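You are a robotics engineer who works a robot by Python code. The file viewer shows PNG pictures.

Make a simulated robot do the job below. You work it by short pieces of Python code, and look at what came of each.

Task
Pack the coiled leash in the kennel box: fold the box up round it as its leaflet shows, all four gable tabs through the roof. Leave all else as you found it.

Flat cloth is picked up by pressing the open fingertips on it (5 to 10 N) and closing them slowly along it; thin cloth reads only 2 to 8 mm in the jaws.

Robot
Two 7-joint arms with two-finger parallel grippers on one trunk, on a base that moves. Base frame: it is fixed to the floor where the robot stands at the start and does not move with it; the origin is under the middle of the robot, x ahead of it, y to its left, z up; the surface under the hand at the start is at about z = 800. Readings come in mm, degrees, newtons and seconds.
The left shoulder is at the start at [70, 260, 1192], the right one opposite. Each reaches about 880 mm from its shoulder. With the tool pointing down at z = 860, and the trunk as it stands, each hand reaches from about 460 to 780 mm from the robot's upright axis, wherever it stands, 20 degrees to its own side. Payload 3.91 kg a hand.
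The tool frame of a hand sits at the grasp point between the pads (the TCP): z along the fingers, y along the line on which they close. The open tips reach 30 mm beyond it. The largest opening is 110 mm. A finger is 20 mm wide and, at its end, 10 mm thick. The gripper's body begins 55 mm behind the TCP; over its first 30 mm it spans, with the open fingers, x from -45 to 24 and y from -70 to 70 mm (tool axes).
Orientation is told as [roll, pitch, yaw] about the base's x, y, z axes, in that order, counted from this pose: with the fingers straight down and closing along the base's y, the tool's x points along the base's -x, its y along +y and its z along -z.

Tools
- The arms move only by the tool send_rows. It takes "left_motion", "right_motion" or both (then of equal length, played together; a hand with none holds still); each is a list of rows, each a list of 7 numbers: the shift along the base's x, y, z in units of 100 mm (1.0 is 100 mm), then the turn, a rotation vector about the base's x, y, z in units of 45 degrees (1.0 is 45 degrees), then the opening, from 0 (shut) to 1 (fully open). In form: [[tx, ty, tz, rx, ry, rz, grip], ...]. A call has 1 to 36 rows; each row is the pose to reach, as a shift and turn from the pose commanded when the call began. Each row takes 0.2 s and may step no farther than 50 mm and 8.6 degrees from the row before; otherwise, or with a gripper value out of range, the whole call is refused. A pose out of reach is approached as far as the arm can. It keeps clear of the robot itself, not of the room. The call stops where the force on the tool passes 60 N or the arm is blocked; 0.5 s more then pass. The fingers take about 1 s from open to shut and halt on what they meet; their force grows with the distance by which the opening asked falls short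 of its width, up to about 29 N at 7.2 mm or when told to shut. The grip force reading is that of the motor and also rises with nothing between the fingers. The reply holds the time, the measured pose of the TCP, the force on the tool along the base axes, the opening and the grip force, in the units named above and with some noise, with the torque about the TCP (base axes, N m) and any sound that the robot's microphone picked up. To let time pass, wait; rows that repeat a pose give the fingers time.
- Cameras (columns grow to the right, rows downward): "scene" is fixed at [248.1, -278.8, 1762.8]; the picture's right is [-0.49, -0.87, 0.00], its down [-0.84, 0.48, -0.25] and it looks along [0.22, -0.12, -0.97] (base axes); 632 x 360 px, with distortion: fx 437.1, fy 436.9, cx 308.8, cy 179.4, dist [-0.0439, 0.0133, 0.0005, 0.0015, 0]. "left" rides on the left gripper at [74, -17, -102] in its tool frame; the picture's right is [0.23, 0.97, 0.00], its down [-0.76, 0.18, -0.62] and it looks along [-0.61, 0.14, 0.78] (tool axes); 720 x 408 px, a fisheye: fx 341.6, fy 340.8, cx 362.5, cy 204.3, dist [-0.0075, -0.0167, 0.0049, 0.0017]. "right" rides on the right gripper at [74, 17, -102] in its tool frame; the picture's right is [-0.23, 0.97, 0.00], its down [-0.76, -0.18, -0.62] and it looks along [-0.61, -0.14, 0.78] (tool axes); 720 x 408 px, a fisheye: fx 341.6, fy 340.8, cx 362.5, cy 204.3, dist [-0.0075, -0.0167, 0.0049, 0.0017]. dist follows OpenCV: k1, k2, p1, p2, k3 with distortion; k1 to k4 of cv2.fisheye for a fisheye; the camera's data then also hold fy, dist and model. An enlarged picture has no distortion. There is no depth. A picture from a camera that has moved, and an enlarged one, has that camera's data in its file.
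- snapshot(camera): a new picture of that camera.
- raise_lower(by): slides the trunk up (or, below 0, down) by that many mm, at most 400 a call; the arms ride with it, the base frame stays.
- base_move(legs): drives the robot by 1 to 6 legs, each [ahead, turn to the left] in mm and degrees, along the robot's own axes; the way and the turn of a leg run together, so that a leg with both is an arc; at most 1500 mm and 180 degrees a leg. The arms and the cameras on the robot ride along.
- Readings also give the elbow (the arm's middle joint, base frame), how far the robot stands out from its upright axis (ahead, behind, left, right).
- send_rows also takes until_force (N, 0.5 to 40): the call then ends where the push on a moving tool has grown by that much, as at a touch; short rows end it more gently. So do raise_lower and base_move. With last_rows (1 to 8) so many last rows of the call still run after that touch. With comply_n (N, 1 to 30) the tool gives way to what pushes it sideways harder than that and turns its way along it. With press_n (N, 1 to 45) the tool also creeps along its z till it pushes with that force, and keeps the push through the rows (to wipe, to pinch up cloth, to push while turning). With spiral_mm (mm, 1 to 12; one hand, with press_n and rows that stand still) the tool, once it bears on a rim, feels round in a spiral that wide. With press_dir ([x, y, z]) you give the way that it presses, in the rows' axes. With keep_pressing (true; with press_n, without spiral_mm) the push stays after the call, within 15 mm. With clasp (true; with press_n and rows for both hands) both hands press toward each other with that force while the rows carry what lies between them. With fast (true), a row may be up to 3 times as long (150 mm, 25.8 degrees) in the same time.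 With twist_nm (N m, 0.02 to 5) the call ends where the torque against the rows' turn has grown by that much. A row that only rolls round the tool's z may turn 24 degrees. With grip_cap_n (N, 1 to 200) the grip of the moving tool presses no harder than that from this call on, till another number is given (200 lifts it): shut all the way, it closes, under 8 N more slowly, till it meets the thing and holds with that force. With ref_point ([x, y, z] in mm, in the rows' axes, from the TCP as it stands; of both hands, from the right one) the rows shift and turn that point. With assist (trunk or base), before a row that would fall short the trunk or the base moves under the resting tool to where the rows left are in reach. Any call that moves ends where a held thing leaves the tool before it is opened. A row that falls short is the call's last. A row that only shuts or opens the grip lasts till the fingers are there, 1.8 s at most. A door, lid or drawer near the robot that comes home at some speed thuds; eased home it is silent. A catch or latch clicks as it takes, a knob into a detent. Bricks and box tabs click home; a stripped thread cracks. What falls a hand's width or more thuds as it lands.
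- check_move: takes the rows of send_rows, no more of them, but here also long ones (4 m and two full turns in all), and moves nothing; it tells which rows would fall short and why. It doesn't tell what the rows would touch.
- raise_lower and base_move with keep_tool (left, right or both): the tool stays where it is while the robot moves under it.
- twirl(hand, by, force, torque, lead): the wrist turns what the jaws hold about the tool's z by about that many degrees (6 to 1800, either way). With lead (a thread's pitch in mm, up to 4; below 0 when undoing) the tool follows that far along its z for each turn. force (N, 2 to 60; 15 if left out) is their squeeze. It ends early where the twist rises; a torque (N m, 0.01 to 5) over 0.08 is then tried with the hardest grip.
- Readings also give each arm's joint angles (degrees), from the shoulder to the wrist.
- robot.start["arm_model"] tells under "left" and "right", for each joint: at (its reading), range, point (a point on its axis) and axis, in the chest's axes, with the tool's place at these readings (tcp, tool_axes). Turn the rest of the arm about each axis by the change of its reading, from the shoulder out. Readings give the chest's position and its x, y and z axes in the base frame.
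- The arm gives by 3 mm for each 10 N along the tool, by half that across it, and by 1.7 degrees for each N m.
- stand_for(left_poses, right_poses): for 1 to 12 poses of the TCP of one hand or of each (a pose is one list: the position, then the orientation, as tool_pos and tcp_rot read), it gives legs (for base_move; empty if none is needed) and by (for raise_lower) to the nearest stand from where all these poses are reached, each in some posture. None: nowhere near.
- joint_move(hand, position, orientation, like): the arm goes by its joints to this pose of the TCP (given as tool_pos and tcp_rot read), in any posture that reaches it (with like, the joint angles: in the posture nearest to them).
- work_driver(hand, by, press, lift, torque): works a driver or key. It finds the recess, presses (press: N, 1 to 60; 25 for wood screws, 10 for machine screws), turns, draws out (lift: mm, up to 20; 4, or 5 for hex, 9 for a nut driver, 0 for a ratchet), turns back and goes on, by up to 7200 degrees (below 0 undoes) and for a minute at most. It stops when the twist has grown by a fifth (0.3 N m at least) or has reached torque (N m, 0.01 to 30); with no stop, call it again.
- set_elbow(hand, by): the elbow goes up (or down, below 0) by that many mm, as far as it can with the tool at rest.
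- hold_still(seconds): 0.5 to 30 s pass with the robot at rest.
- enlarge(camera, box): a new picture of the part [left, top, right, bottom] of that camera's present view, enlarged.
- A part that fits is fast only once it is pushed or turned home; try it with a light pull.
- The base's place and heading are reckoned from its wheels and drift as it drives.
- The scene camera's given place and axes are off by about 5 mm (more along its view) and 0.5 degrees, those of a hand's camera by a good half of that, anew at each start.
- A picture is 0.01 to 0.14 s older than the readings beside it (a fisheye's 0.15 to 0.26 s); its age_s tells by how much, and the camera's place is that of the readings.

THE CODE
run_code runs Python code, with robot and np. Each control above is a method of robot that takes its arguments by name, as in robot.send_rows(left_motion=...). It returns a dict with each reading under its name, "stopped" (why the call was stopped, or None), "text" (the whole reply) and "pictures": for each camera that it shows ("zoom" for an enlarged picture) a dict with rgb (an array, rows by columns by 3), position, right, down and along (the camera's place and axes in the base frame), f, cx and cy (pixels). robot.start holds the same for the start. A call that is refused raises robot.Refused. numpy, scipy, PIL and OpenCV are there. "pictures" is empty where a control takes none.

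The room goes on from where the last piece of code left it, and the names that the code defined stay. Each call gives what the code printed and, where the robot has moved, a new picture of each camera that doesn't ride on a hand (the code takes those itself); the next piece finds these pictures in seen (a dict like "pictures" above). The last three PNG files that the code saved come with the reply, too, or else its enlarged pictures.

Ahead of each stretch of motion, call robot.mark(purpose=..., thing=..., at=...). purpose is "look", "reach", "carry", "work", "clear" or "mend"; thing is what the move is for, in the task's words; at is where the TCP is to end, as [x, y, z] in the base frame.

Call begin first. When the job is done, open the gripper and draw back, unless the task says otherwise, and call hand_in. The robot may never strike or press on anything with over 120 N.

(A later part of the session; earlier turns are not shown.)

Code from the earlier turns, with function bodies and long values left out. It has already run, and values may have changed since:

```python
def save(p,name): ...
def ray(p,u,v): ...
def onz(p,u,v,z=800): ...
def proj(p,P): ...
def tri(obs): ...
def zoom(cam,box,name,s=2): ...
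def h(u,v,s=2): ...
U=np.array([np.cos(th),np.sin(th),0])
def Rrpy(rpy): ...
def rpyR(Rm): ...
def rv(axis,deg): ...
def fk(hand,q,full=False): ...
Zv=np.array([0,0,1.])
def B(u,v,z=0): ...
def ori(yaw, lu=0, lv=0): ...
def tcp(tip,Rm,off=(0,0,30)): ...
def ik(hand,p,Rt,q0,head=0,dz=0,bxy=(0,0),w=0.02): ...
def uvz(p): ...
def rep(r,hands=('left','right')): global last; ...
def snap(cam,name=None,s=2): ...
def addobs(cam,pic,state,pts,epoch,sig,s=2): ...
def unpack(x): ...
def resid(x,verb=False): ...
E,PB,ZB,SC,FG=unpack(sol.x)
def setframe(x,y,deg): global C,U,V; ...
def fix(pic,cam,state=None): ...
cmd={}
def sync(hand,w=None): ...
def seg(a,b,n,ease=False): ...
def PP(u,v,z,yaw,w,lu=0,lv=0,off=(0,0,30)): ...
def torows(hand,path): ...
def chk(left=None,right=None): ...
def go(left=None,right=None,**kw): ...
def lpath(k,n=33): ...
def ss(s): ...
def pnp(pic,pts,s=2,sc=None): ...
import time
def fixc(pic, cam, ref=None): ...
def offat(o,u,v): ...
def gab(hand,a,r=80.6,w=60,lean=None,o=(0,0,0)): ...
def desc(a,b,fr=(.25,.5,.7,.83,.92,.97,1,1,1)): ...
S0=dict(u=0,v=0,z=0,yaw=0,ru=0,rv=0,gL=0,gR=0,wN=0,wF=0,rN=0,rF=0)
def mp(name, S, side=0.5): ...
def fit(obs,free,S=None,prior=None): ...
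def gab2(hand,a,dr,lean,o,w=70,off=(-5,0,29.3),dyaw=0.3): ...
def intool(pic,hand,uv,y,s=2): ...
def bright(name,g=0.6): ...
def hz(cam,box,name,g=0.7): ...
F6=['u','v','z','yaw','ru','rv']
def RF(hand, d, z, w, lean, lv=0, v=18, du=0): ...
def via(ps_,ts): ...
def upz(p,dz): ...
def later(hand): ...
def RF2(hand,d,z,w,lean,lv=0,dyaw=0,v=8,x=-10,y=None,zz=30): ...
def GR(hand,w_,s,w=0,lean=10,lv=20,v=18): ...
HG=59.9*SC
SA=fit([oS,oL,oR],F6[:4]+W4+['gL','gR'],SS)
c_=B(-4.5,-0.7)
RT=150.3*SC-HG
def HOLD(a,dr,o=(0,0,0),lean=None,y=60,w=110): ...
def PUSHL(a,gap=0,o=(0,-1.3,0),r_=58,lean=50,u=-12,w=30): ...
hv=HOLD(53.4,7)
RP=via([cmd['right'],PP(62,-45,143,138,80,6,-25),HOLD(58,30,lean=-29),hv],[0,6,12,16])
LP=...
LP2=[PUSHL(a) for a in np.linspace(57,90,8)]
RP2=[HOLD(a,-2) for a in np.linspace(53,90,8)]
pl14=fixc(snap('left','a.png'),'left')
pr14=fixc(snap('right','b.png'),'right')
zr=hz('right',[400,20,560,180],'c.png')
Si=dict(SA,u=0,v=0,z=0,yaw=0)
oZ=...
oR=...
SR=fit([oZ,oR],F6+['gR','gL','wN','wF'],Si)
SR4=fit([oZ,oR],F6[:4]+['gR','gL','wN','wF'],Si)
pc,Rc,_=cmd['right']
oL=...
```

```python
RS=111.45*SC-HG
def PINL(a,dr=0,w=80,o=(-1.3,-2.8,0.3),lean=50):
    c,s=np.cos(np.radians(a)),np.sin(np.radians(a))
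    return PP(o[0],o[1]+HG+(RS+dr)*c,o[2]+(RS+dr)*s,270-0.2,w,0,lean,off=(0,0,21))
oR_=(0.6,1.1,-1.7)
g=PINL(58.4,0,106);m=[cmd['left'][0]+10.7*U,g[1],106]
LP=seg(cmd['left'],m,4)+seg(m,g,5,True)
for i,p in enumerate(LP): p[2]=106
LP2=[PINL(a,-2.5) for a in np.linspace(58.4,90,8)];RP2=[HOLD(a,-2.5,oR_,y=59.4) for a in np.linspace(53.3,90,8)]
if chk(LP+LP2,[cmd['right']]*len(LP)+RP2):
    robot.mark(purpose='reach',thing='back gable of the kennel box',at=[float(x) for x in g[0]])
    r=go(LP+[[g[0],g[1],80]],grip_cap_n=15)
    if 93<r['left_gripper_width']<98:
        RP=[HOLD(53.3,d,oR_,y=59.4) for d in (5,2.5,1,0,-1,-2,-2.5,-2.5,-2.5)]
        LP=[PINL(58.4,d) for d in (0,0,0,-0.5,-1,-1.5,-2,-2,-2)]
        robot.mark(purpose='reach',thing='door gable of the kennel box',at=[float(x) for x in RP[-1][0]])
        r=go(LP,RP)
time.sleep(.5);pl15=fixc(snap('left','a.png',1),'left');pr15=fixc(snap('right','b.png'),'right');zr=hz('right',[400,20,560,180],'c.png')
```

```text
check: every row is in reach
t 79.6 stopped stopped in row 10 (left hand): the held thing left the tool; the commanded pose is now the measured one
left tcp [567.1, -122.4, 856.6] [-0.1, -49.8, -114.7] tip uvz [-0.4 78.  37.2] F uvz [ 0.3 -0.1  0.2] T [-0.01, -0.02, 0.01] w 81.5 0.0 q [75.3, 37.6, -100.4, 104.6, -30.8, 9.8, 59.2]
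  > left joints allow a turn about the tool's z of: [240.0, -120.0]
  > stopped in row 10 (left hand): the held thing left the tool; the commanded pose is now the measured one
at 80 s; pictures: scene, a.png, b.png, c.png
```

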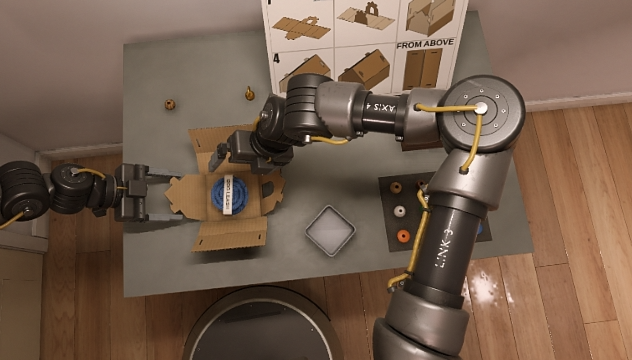

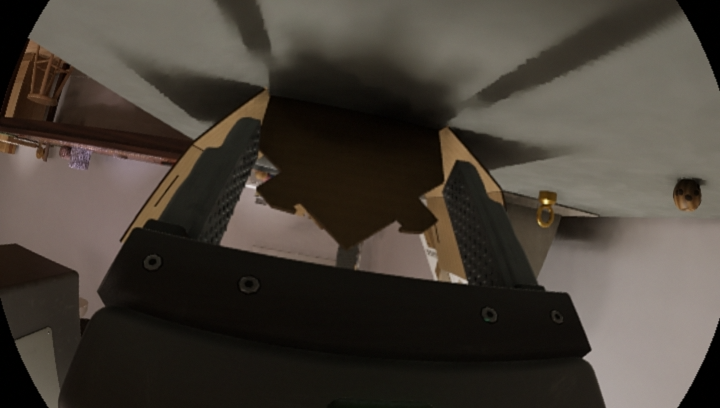

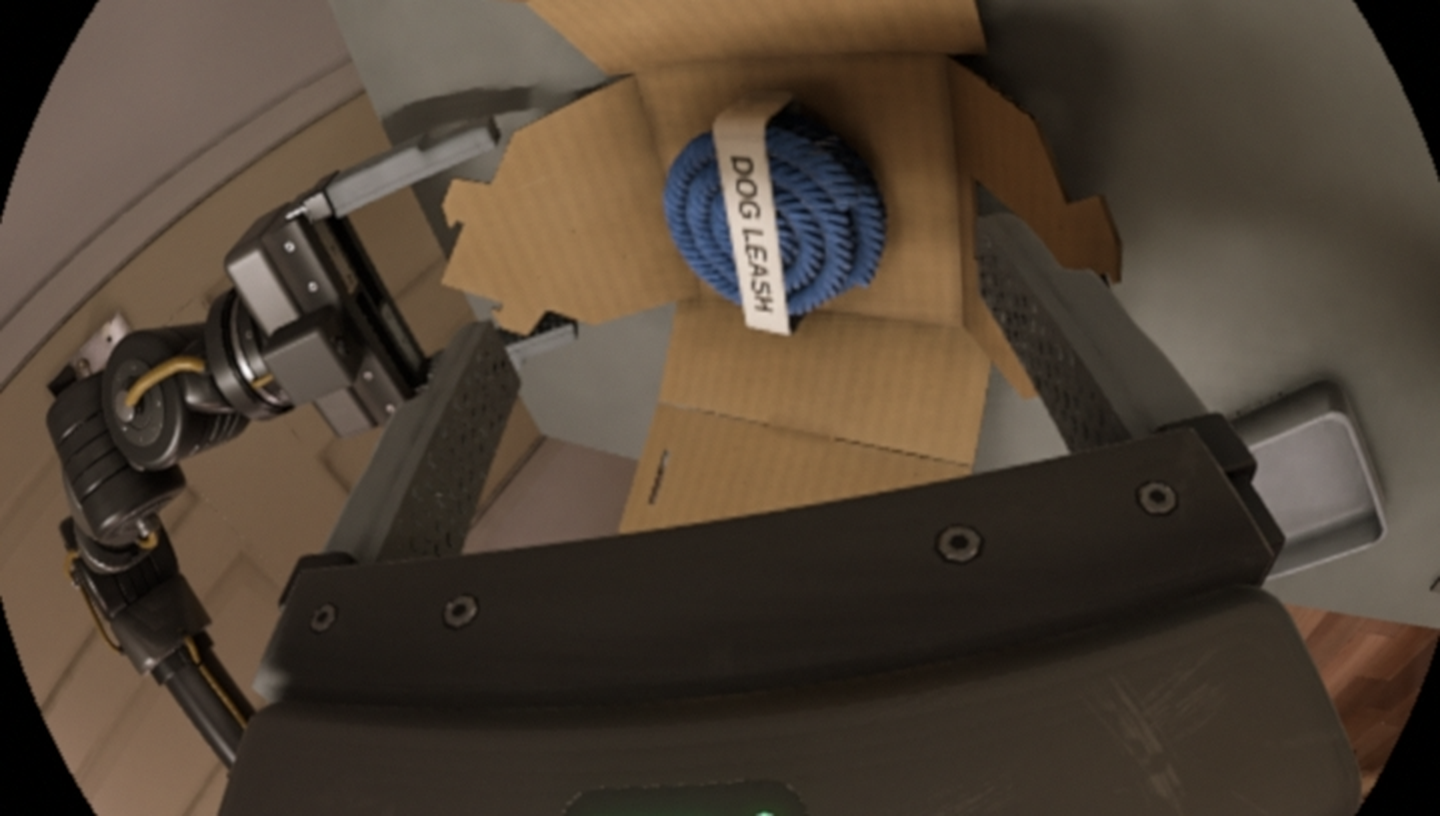

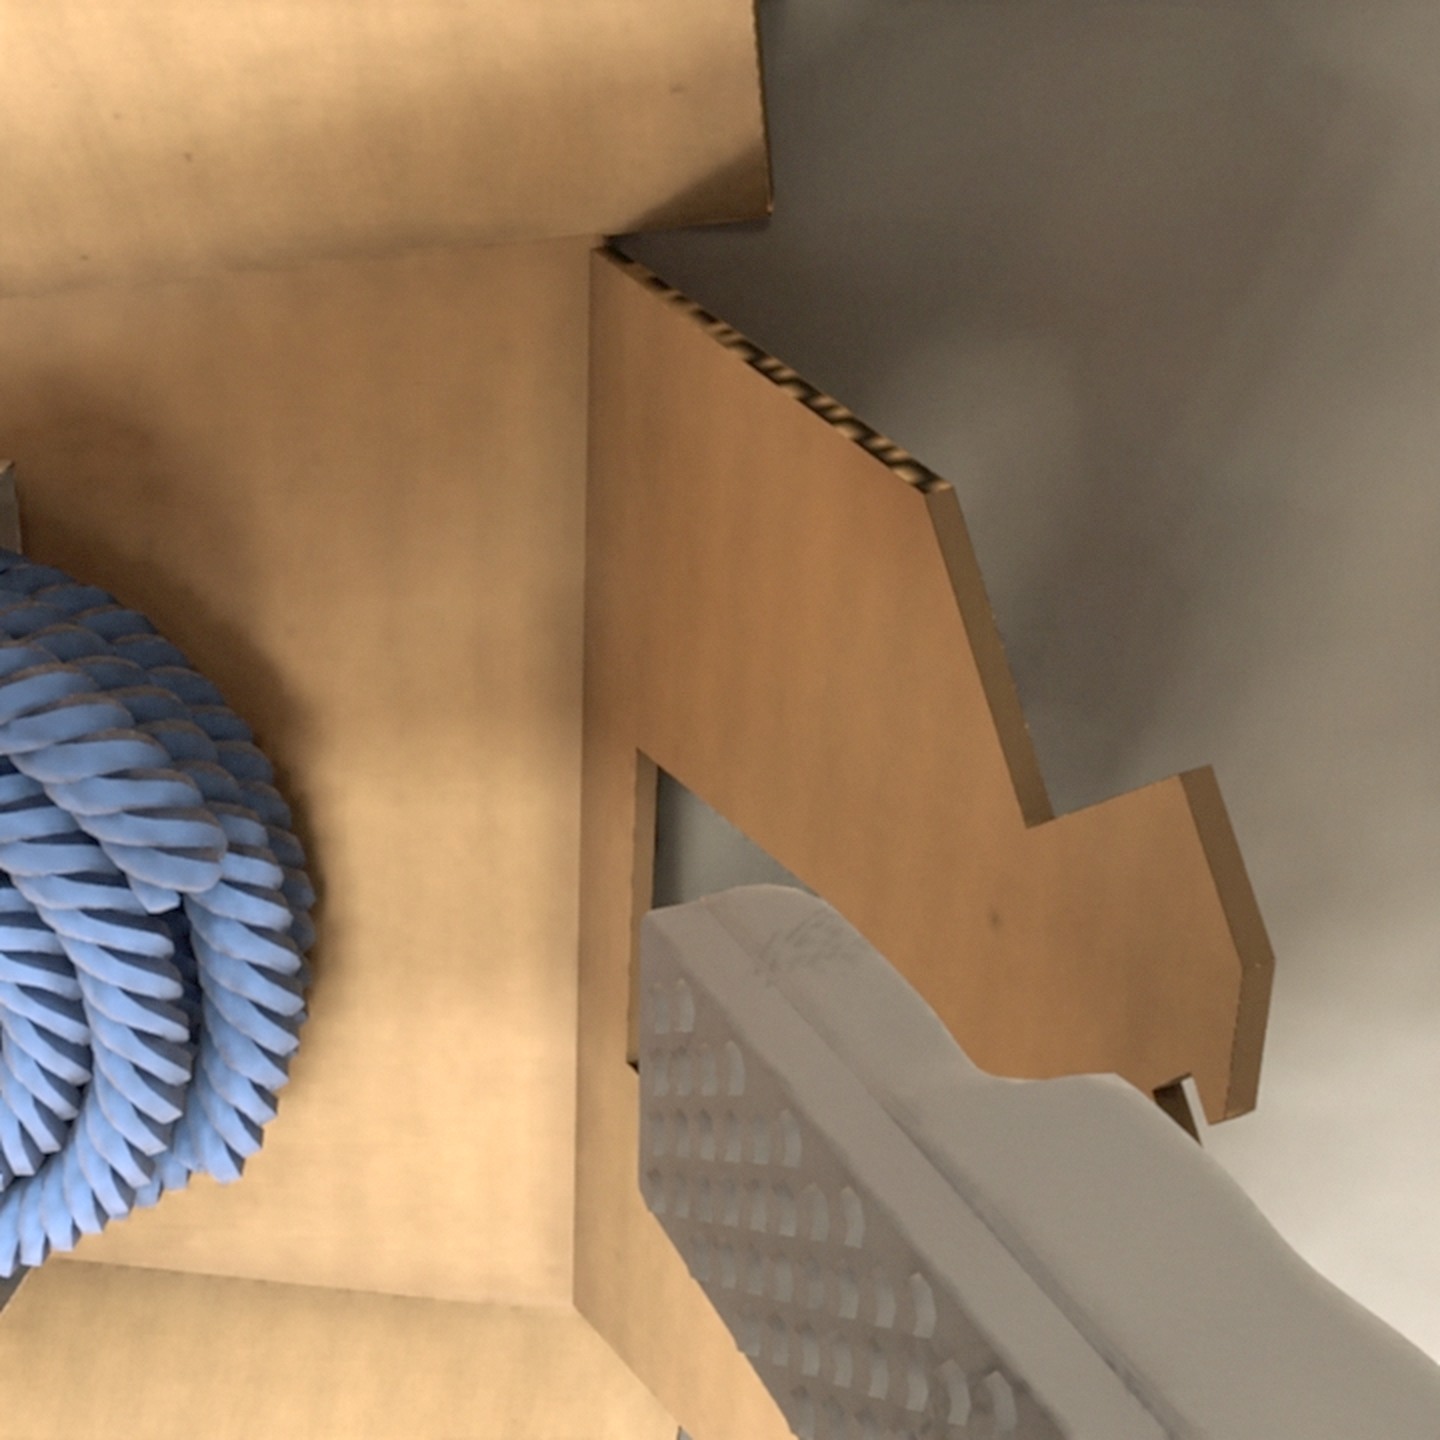

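```python
Si=dict(SR,v=-28)
oZ=(zr,{'RwallFR':(768,213),'RshF':(924,494),'RshF-':(953,486),'RtabF0':(1027,828),'RtabF1':(1179,774),'RtabF1-':(1212,765),'RtabF6':(1153,1090),'RdoorF':(636,747),'RdoorN':(626,1063),'RtabF2':(1243,966),'RtabF2-':(1275,957),'RtabF3':(1224,1119),'RtabF3-':(1255,1109)})
oR=(pr15,{'Lapex':(443,284),'LtabF1':(453,181),'LtabF0':(491,185),'LshF':(515,134),'NcutL':(657,402),'NcutR':(973,467),'LtabN1':(526,333)})
SR=fit([oZ,oR],F6+['gR','gL','wN'],Si);SR4=fit([oZ,oR],F6[:4]+['gR','gL','wN'],dict(Si,ru=0,rv=0))
zl=hz('left',[200,70,520,270],'a.png',0.5);zs=fix(zoom('scene',[155,150,295,260],'c.png',2),'scene')
```

```text
{'u': -0.4, 'v': -30.63, 'z': -0.81, 'yaw': -0.03, 'ru': 0.3, 'rv': -0.43, 'gR': 53.12, 'gL': 45.03, 'wN': 48.61} rms 0.46 worst LtabN1 1.1
{'u': -0.51, 'v': -30.74, 'z': -0.64, 'yaw': -0.04, 'gR': 52.96, 'gL': 45.99, 'wN': 47.78} rms 0.54 worst LtabN1 1.25
at 80 s; pictures: a.png, c.png
```

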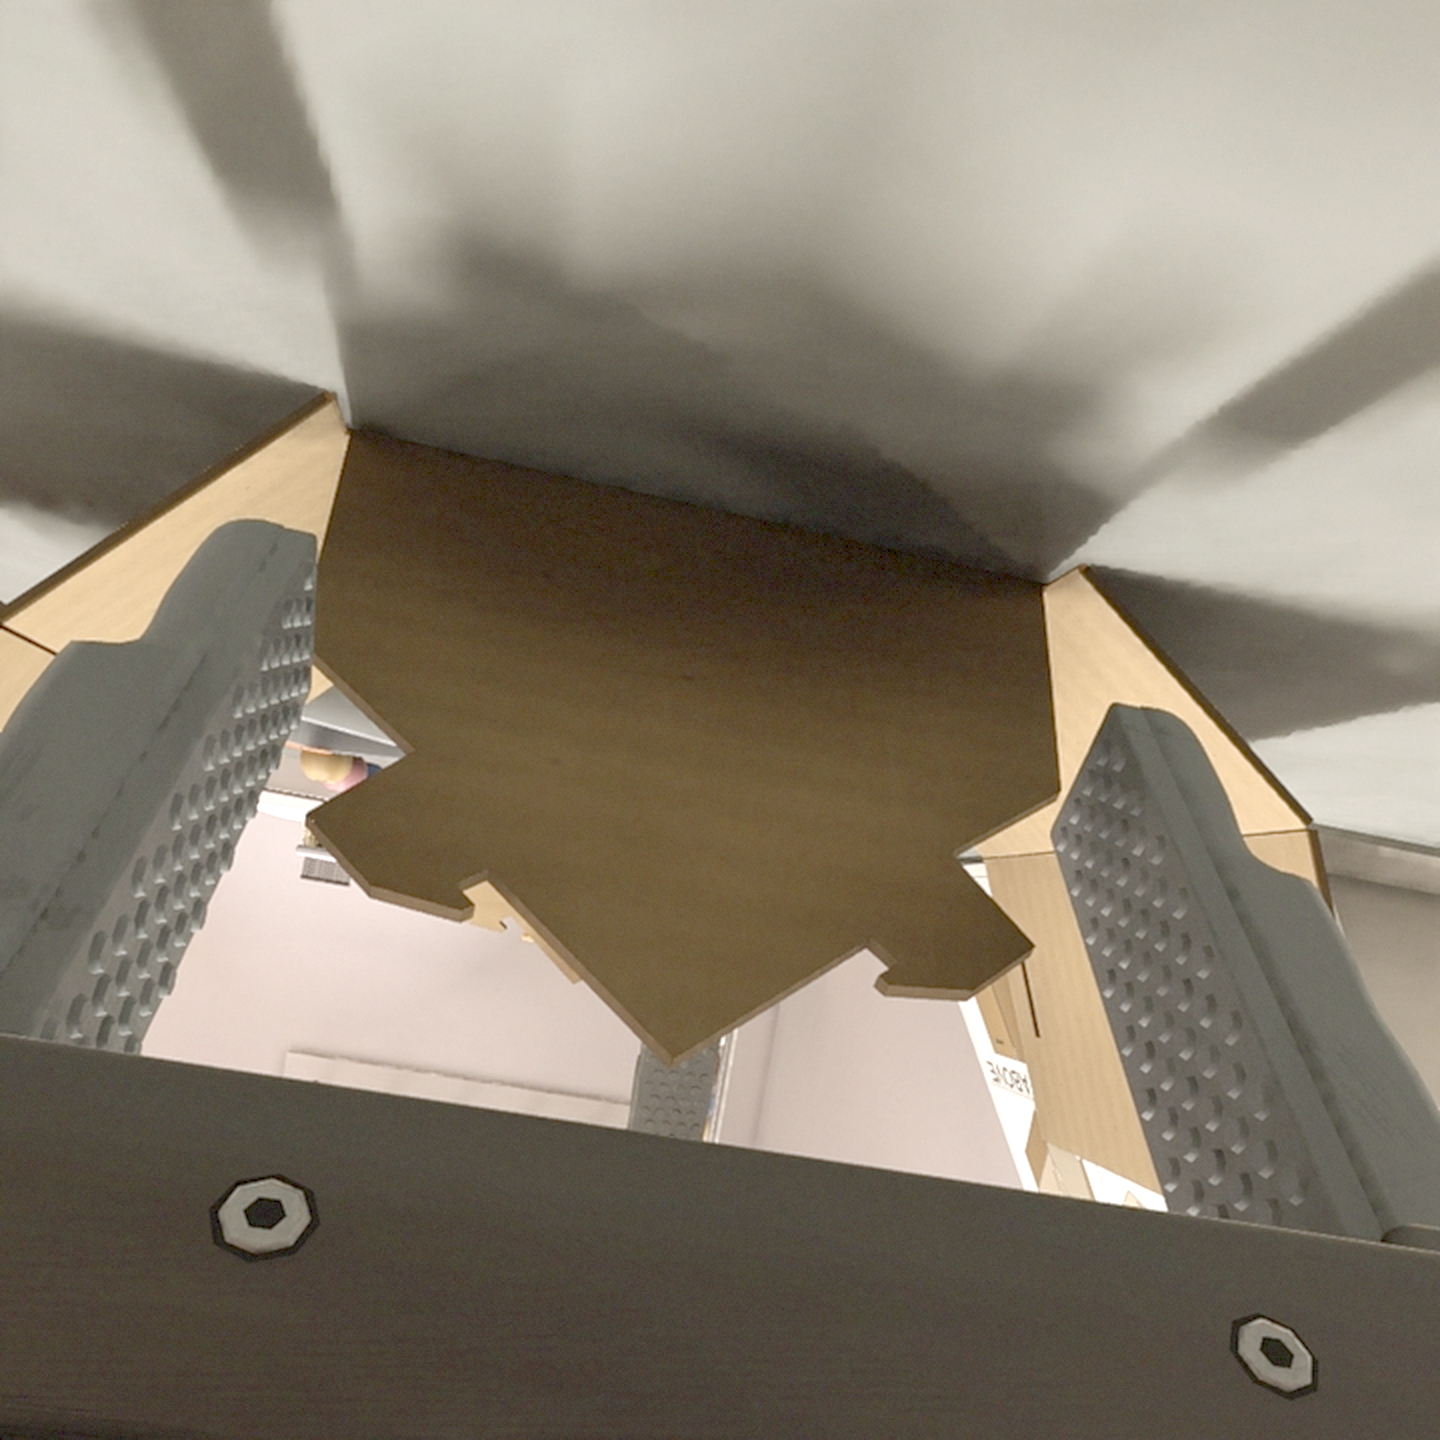

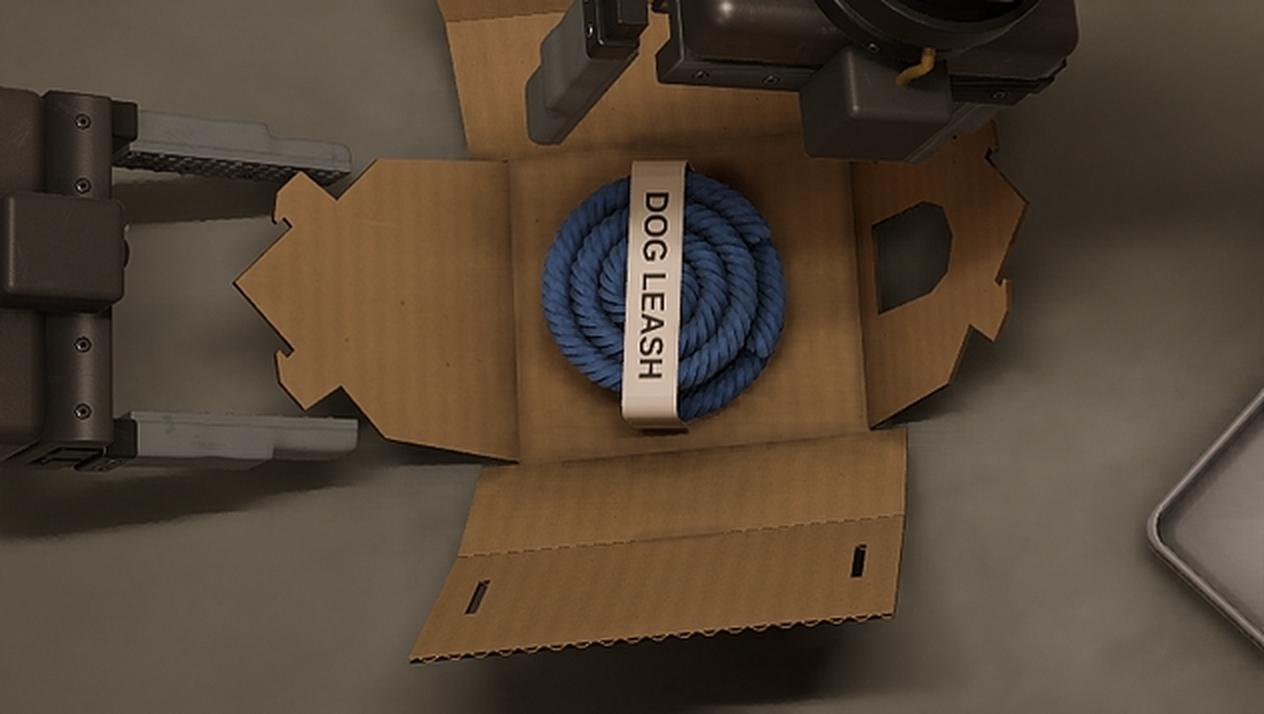

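```python
oL=(zl,{'LwallNL':(333,402),'LwallFL':(1082,573),'FcutL':(1307,828),'LshF-':(1059,788),'LtabF0-':(954,850),'LtabF1-':(1034,945),'Lapex-':(673,1057),'Lapex':(671,1069),'LtabN1-':(307,813),'LtabN0-':(415,750),'LtabN6-':(488,871),'LtabF6-':(869,938)})
oS=(zs,{'Lapex':(236,284),'LtabF1':(301,173),'LtabN1':(304,408),'LshF':(377,160),'LshN':(386,437),'RwallNR':(905,430),'NcutR':(904,515),'NcutL':(458,558),'NroofL':(411,656),'NroofR':(892,612),'Rapex':(1025,203),'RshN':(948,383)})
SL=fit([oL],F6[:4]+['gL'],SR4);SS=fit([oS],['u','v','yaw','gL','gR','wN','rN'],dict(SR4,z=0))
c_=B(-1,-31.5);setframe(c_[0],c_[1],np.degrees(np.arctan2(U[1],U[0])))
oL_=(SL['u']+1,SL['v']+31.5,SL['z']-0.75);oR_=(0.3,0.8,-1.5);print(oL_)
aL=SS['gL']
g=PINL(aL,-3,108,oL_);hv=HOLD(53.1,5,oR_,y=59.4)
LP=seg(cmd['left'],g,7,True)
for p in LP: p[2]=108
RP=seg(cmd['right'],hv,7,True)
for k,p in enumerate(RP): p[0]=p[0]+Zv*8*np.sin(np.pi*(k+1)/7)
robot.mark(purpose='mend',thing='both gables of the kennel box',at=[float(x) for x in g[0]])
r=go([[cmd['left'][0],cmd['left'][1],108]])
if r['left_gripper_width']>105 and chk(LP,RP): r=go(LP,RP)
time.sleep(.5);zl=hz('left',[200,70,520,270],'a.png',0.5);zs=fix(zoom('scene',[155,150,295,260],'c.png',2),'scene');zr=hz('right',[400,20,560,180],'b.png')
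```

```text
{'u': -1.22, 'v': -32.82, 'z': 0.56, 'yaw': 0.21, 'gL': 46.14} rms 0.39 worst LwallFL 1.02
{'u': -1.87, 'v': -29.97, 'yaw': 0.02, 'gL': 45.8, 'gR': 53.07, 'wN': 47.27, 'rN': 12.4} rms 0.63 worst RwallNR 1.32
(np.float64(-0.21708276583633412), np.float64(-1.3174786719362643), np.float64(-0.189213367151429))
t 80.4 stopped None
left tcp [567.1, -122.7, 856.6] [-0.2, -49.8, -114.7] tip uvz [  0.7 109.3  37.2] F uvz [-0.1 -0.2 -0.4] T [0.0, 0.03, -0.02] w 107.8 0.1 q [75.2, 37.6, -100.4, 104.5, -30.8, 9.9, 59.2]
  > left joints allow a turn about the tool's z of: [240.0, -120.0]
  err left [ 0.  -0.3  0. ] [ 0.   0.1 -0.1]
check: every row is in reach
t 82.3 stopped None
left tcp [556.3, -143.5, 848.6] [-0.2, -49.8, -114.7] tip uvz [-0.4 85.8 29.2] F uvz [ 0.3  0.  -0.2] T [0.0, -0.01, -0.05] w 107.8 0.0 q [73.9, 34.5, -100.0, 103.6, -30.4, 7.5, 59.8]
right tcp [504.8, -326.2, 930.4] [-29.3, -3.6, 157.0] tip uvz [ 27.6 -64.  104.3] F uvz [ 0.1 -0.  -0.7] T [0.01, 0.01, 0.0] w 110.0 0.2 q [101.6, 37.3, -114.7, 111.1, -42.4, 12.8, -11.0]
  > left joints allow a turn about the tool's z of: [240.0, -120.0]
  > right joints allow a turn about the tool's z of: [190.0, -160.0]
  err left [-0.1 -0.1  0.3] [0.3 0.2 0.1]
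  err right [-0.2  1.2  0.4] [-0.2  0.2 -0.1]
at 82 s; pictures: scene, a.png, c.png, b.png
```

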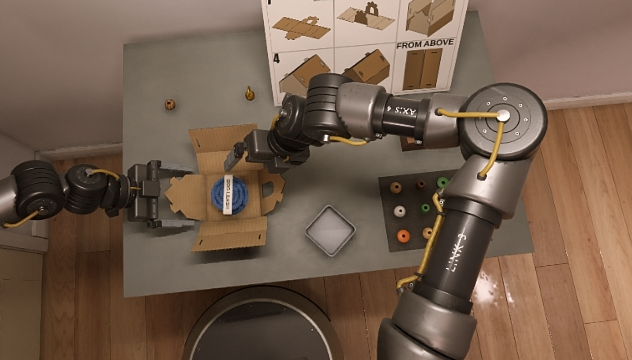

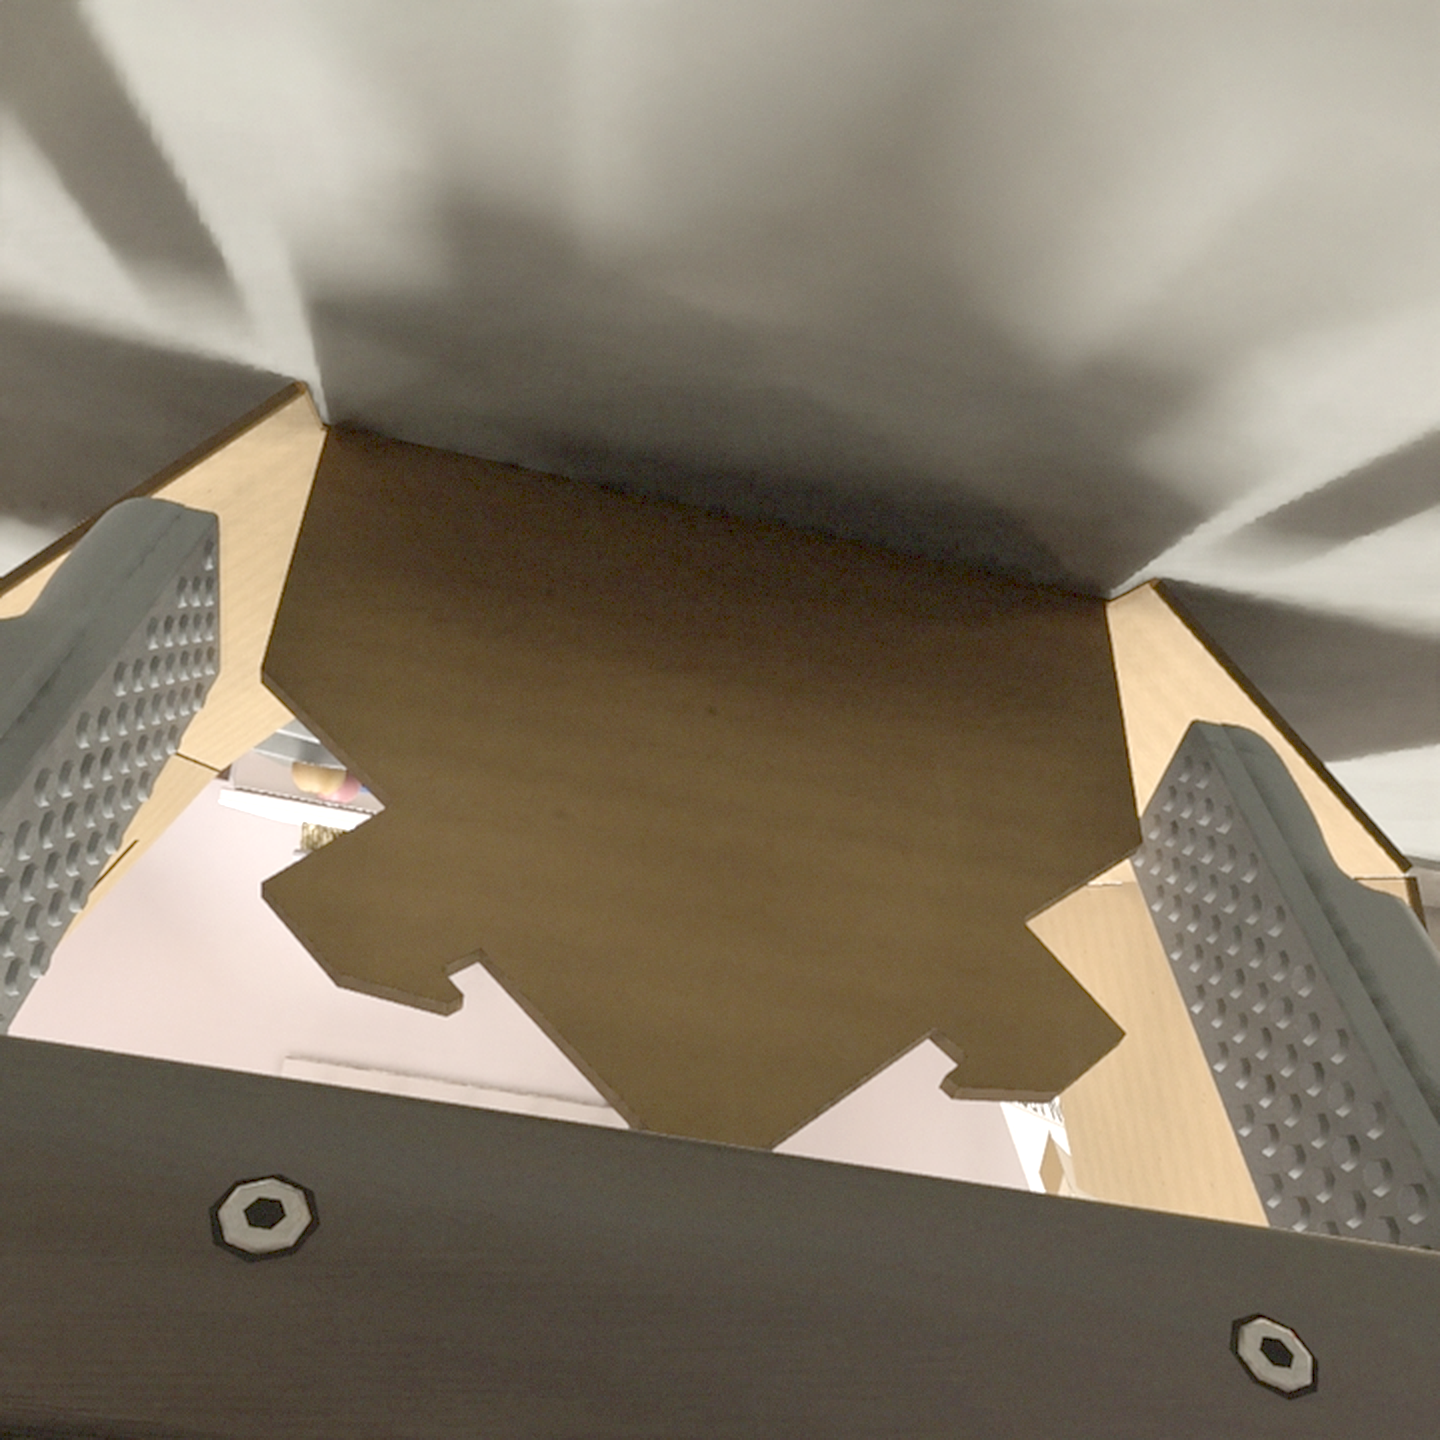

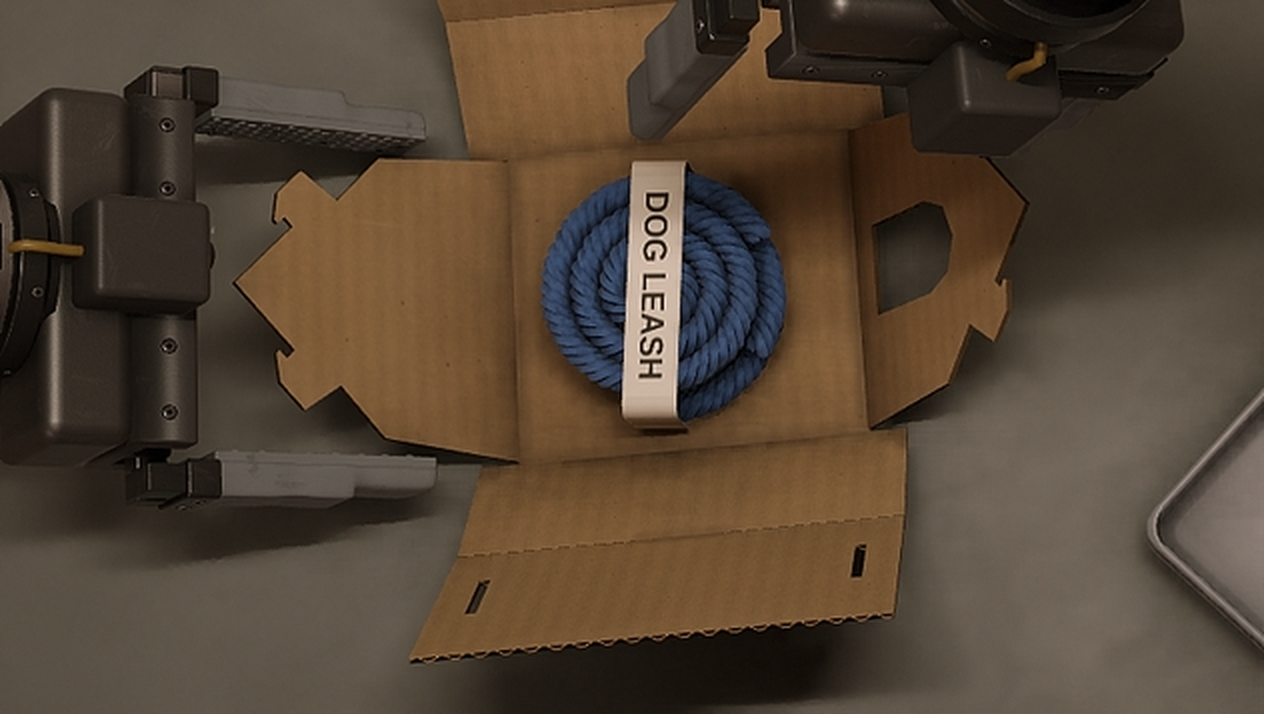

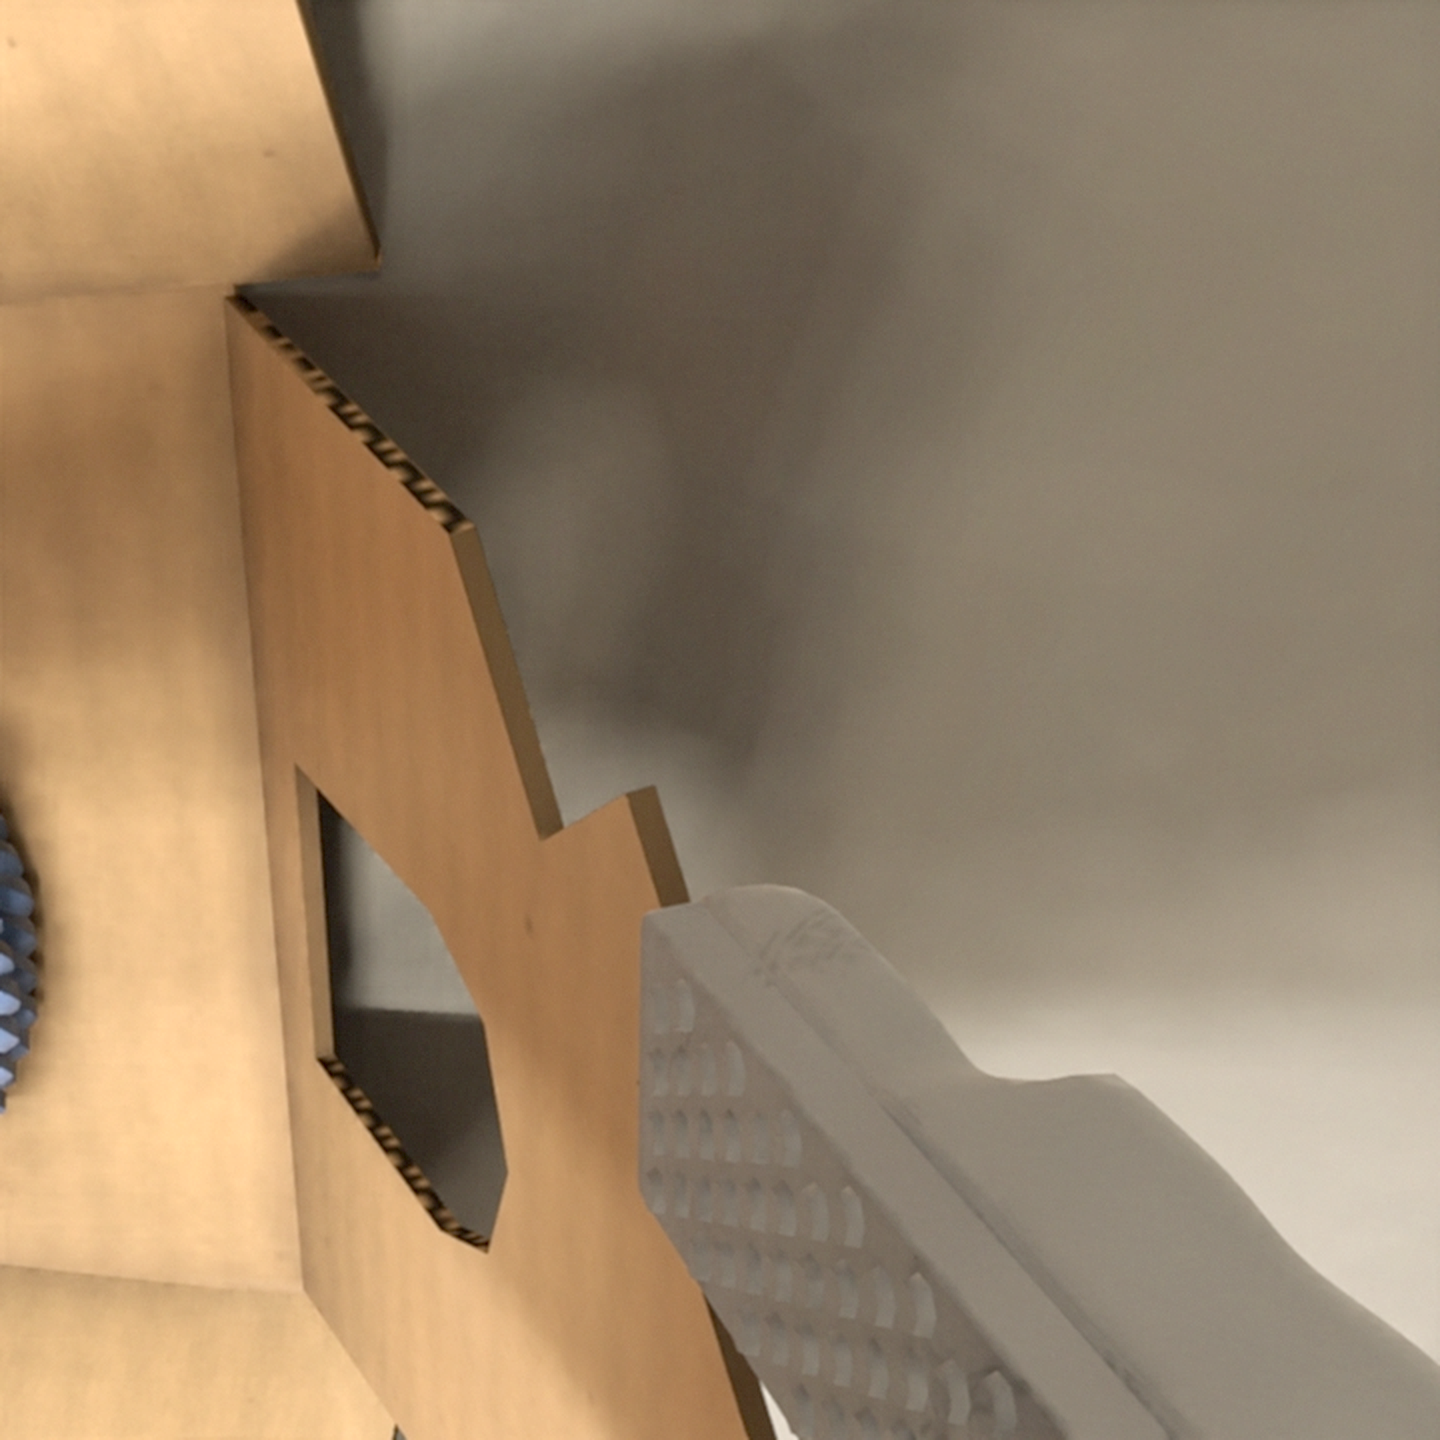

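```python
oZ=(zr,{'RwallFR':(377,267),'RshF':(449,533),'RshF-':(474,524),'RtabF0':(541,840),'RtabF1':(626,794),'RtabF1-':(654,785),'RdoorF':(295,764),'RdoorN':(316,1058),'RdoorT':(508,1172)})
SR=fit([oZ],['u','v','z'],dict(SR,u=0,v=0));pc,Rc,_=cmd['right'];tp=Rc.T@(mp('RtabF3',SR,0)-pc);print(tp)
o2=uvz(mp('RtabF3',SR,0))-uvz(mp('RtabF3',dict(S0,gR=53.1,z=0.75),0));print(o2);oR_=tuple(o2)
SL=fit([(zl,{'LwallNL':(305,393),'LwallFL':(1153,588),'LshF-':(1142,843),'LshN-':(262,668),'LtabF0-':(1024,918),'LtabF1-':(1127,1033),'LtabN1-':(261,884),'LtabN0-':(386,806),'LtabN6-':(481,948),'LtabF6-':(934,1029)})],F6[:4]+['gL'],dict(S0,gL=46))
pvL=np.array([1.2,0,30]);q=uvz(cmd['left'][0]+cmd['left'][1]@pvL);oL_=(q[0],SL['v'],SL['z']-0.75)
dv=q[1]-oL_[1]-HG;dz=q[2]-oL_[2];aL=np.degrees(np.arctan2(dz,dv));rL=np.hypot(dv,dz);print(aL,rL,oL_)
def PINL(a,dr=0,w=80,lean=50):
    c,s=np.cos(np.radians(a)),np.sin(np.radians(a))
    return PP(oL_[0],oL_[1]+HG+(rL+dr)*c,oL_[2]+(rL+dr)*s,270-0.2,w,0,lean,off=pvL)
r=go([PINL(aL)],grip_cap_n=12)
if 95<r['left_gripper_width']<101 and not r['stopped']:
    RP=[HOLD(53.1,d,oR_,y=59.4) for d in (3,1.3,0,-1,-2,-2.5,-2.5,-2.5)]
    LP=[PINL(aL,d) for d in (0,0,-0.3,-0.8,-1.2,-1.5,-1.5,-1.5)]
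    robot.mark(purpose='reach',thing='door gable of the kennel box',at=[float(x) for x in RP[-1][0]])
    r=go(LP,RP)
time.sleep(.5);pr16=fixc(snap('right','a.png'),'right');zs=fix(zoom('scene',[155,150,295,260],'c.png',2),'scene');zr=hz('right',[400,20,560,180],'b.png')
```

```text
{'u': 0.76, 'v': 0.15, 'z': 0.17} rms 0.28 worst RdoorF 0.36
[-5.7 59.4 34. ]
[ 0.2 -0.2 -1. ]
{'u': 0.67, 'v': -2.33, 'z': -0.11, 'yaw': 0.48, 'gL': 45.81} rms 0.5 worst LwallNL 0.8
45.03734834547554 40.87264573188412 (np.float64(-0.2128939841380289), np.float64(-2.334744417906428), np.float64(-0.859537939849244))
t 83.7 stopped None
left tcp [556.7, -143.4, 848.7] [0.1, -50.0, -115.0] tip uvz [ 0.  86.  29.4] F uvz [0.1 1.7 1.6] T [-0.03, 0.05, 0.01] w 96.9 10.8 q [73.8, 34.6, -100.0, 103.6, -30.4, 7.5, 59.6]
  > left joints allow a turn about the tool's z of: [240.0, -120.0]
  err left [0.3 0.  0.4] [0.  0.1 0. ]
t 85.4 stopped None
left tcp [555.2, -143.7, 847.5] [0.3, -50.0, -115.1] tip uvz [-1.2 85.1 28.2] F uvz [0.8 2.  2.7] T [0.02, 0.01, 0.04] w 97.2 11.9 q [73.7, 34.5, -100.0, 103.6, -30.3, 7.2, 59.6]
right tcp [505.2, -323.5, 928.0] [-28.1, -3.6, 157.0] tip uvz [ 26.8 -62.  101.6] F uvz [-0.4 -5.5  7.2] T [-0.55, 0.29, 0.09] w 110.1 0.1 q [101.6, 36.4, -114.9, 110.6, -43.2, 12.5, -10.7]
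  > left joints allow a turn about the tool's z of: [240.0, -120.0]
  > right joints allow a turn about the tool's z of: [190.0, -160.0]
  err left [-0.8  0.7  0.3] [-0.  -0.   0.1]
  err right [-1.1  0.7  3.5] [-1.3  0.7 -0. ]
at 85 s; pictures: scene, a.png, c.png, b.png
```

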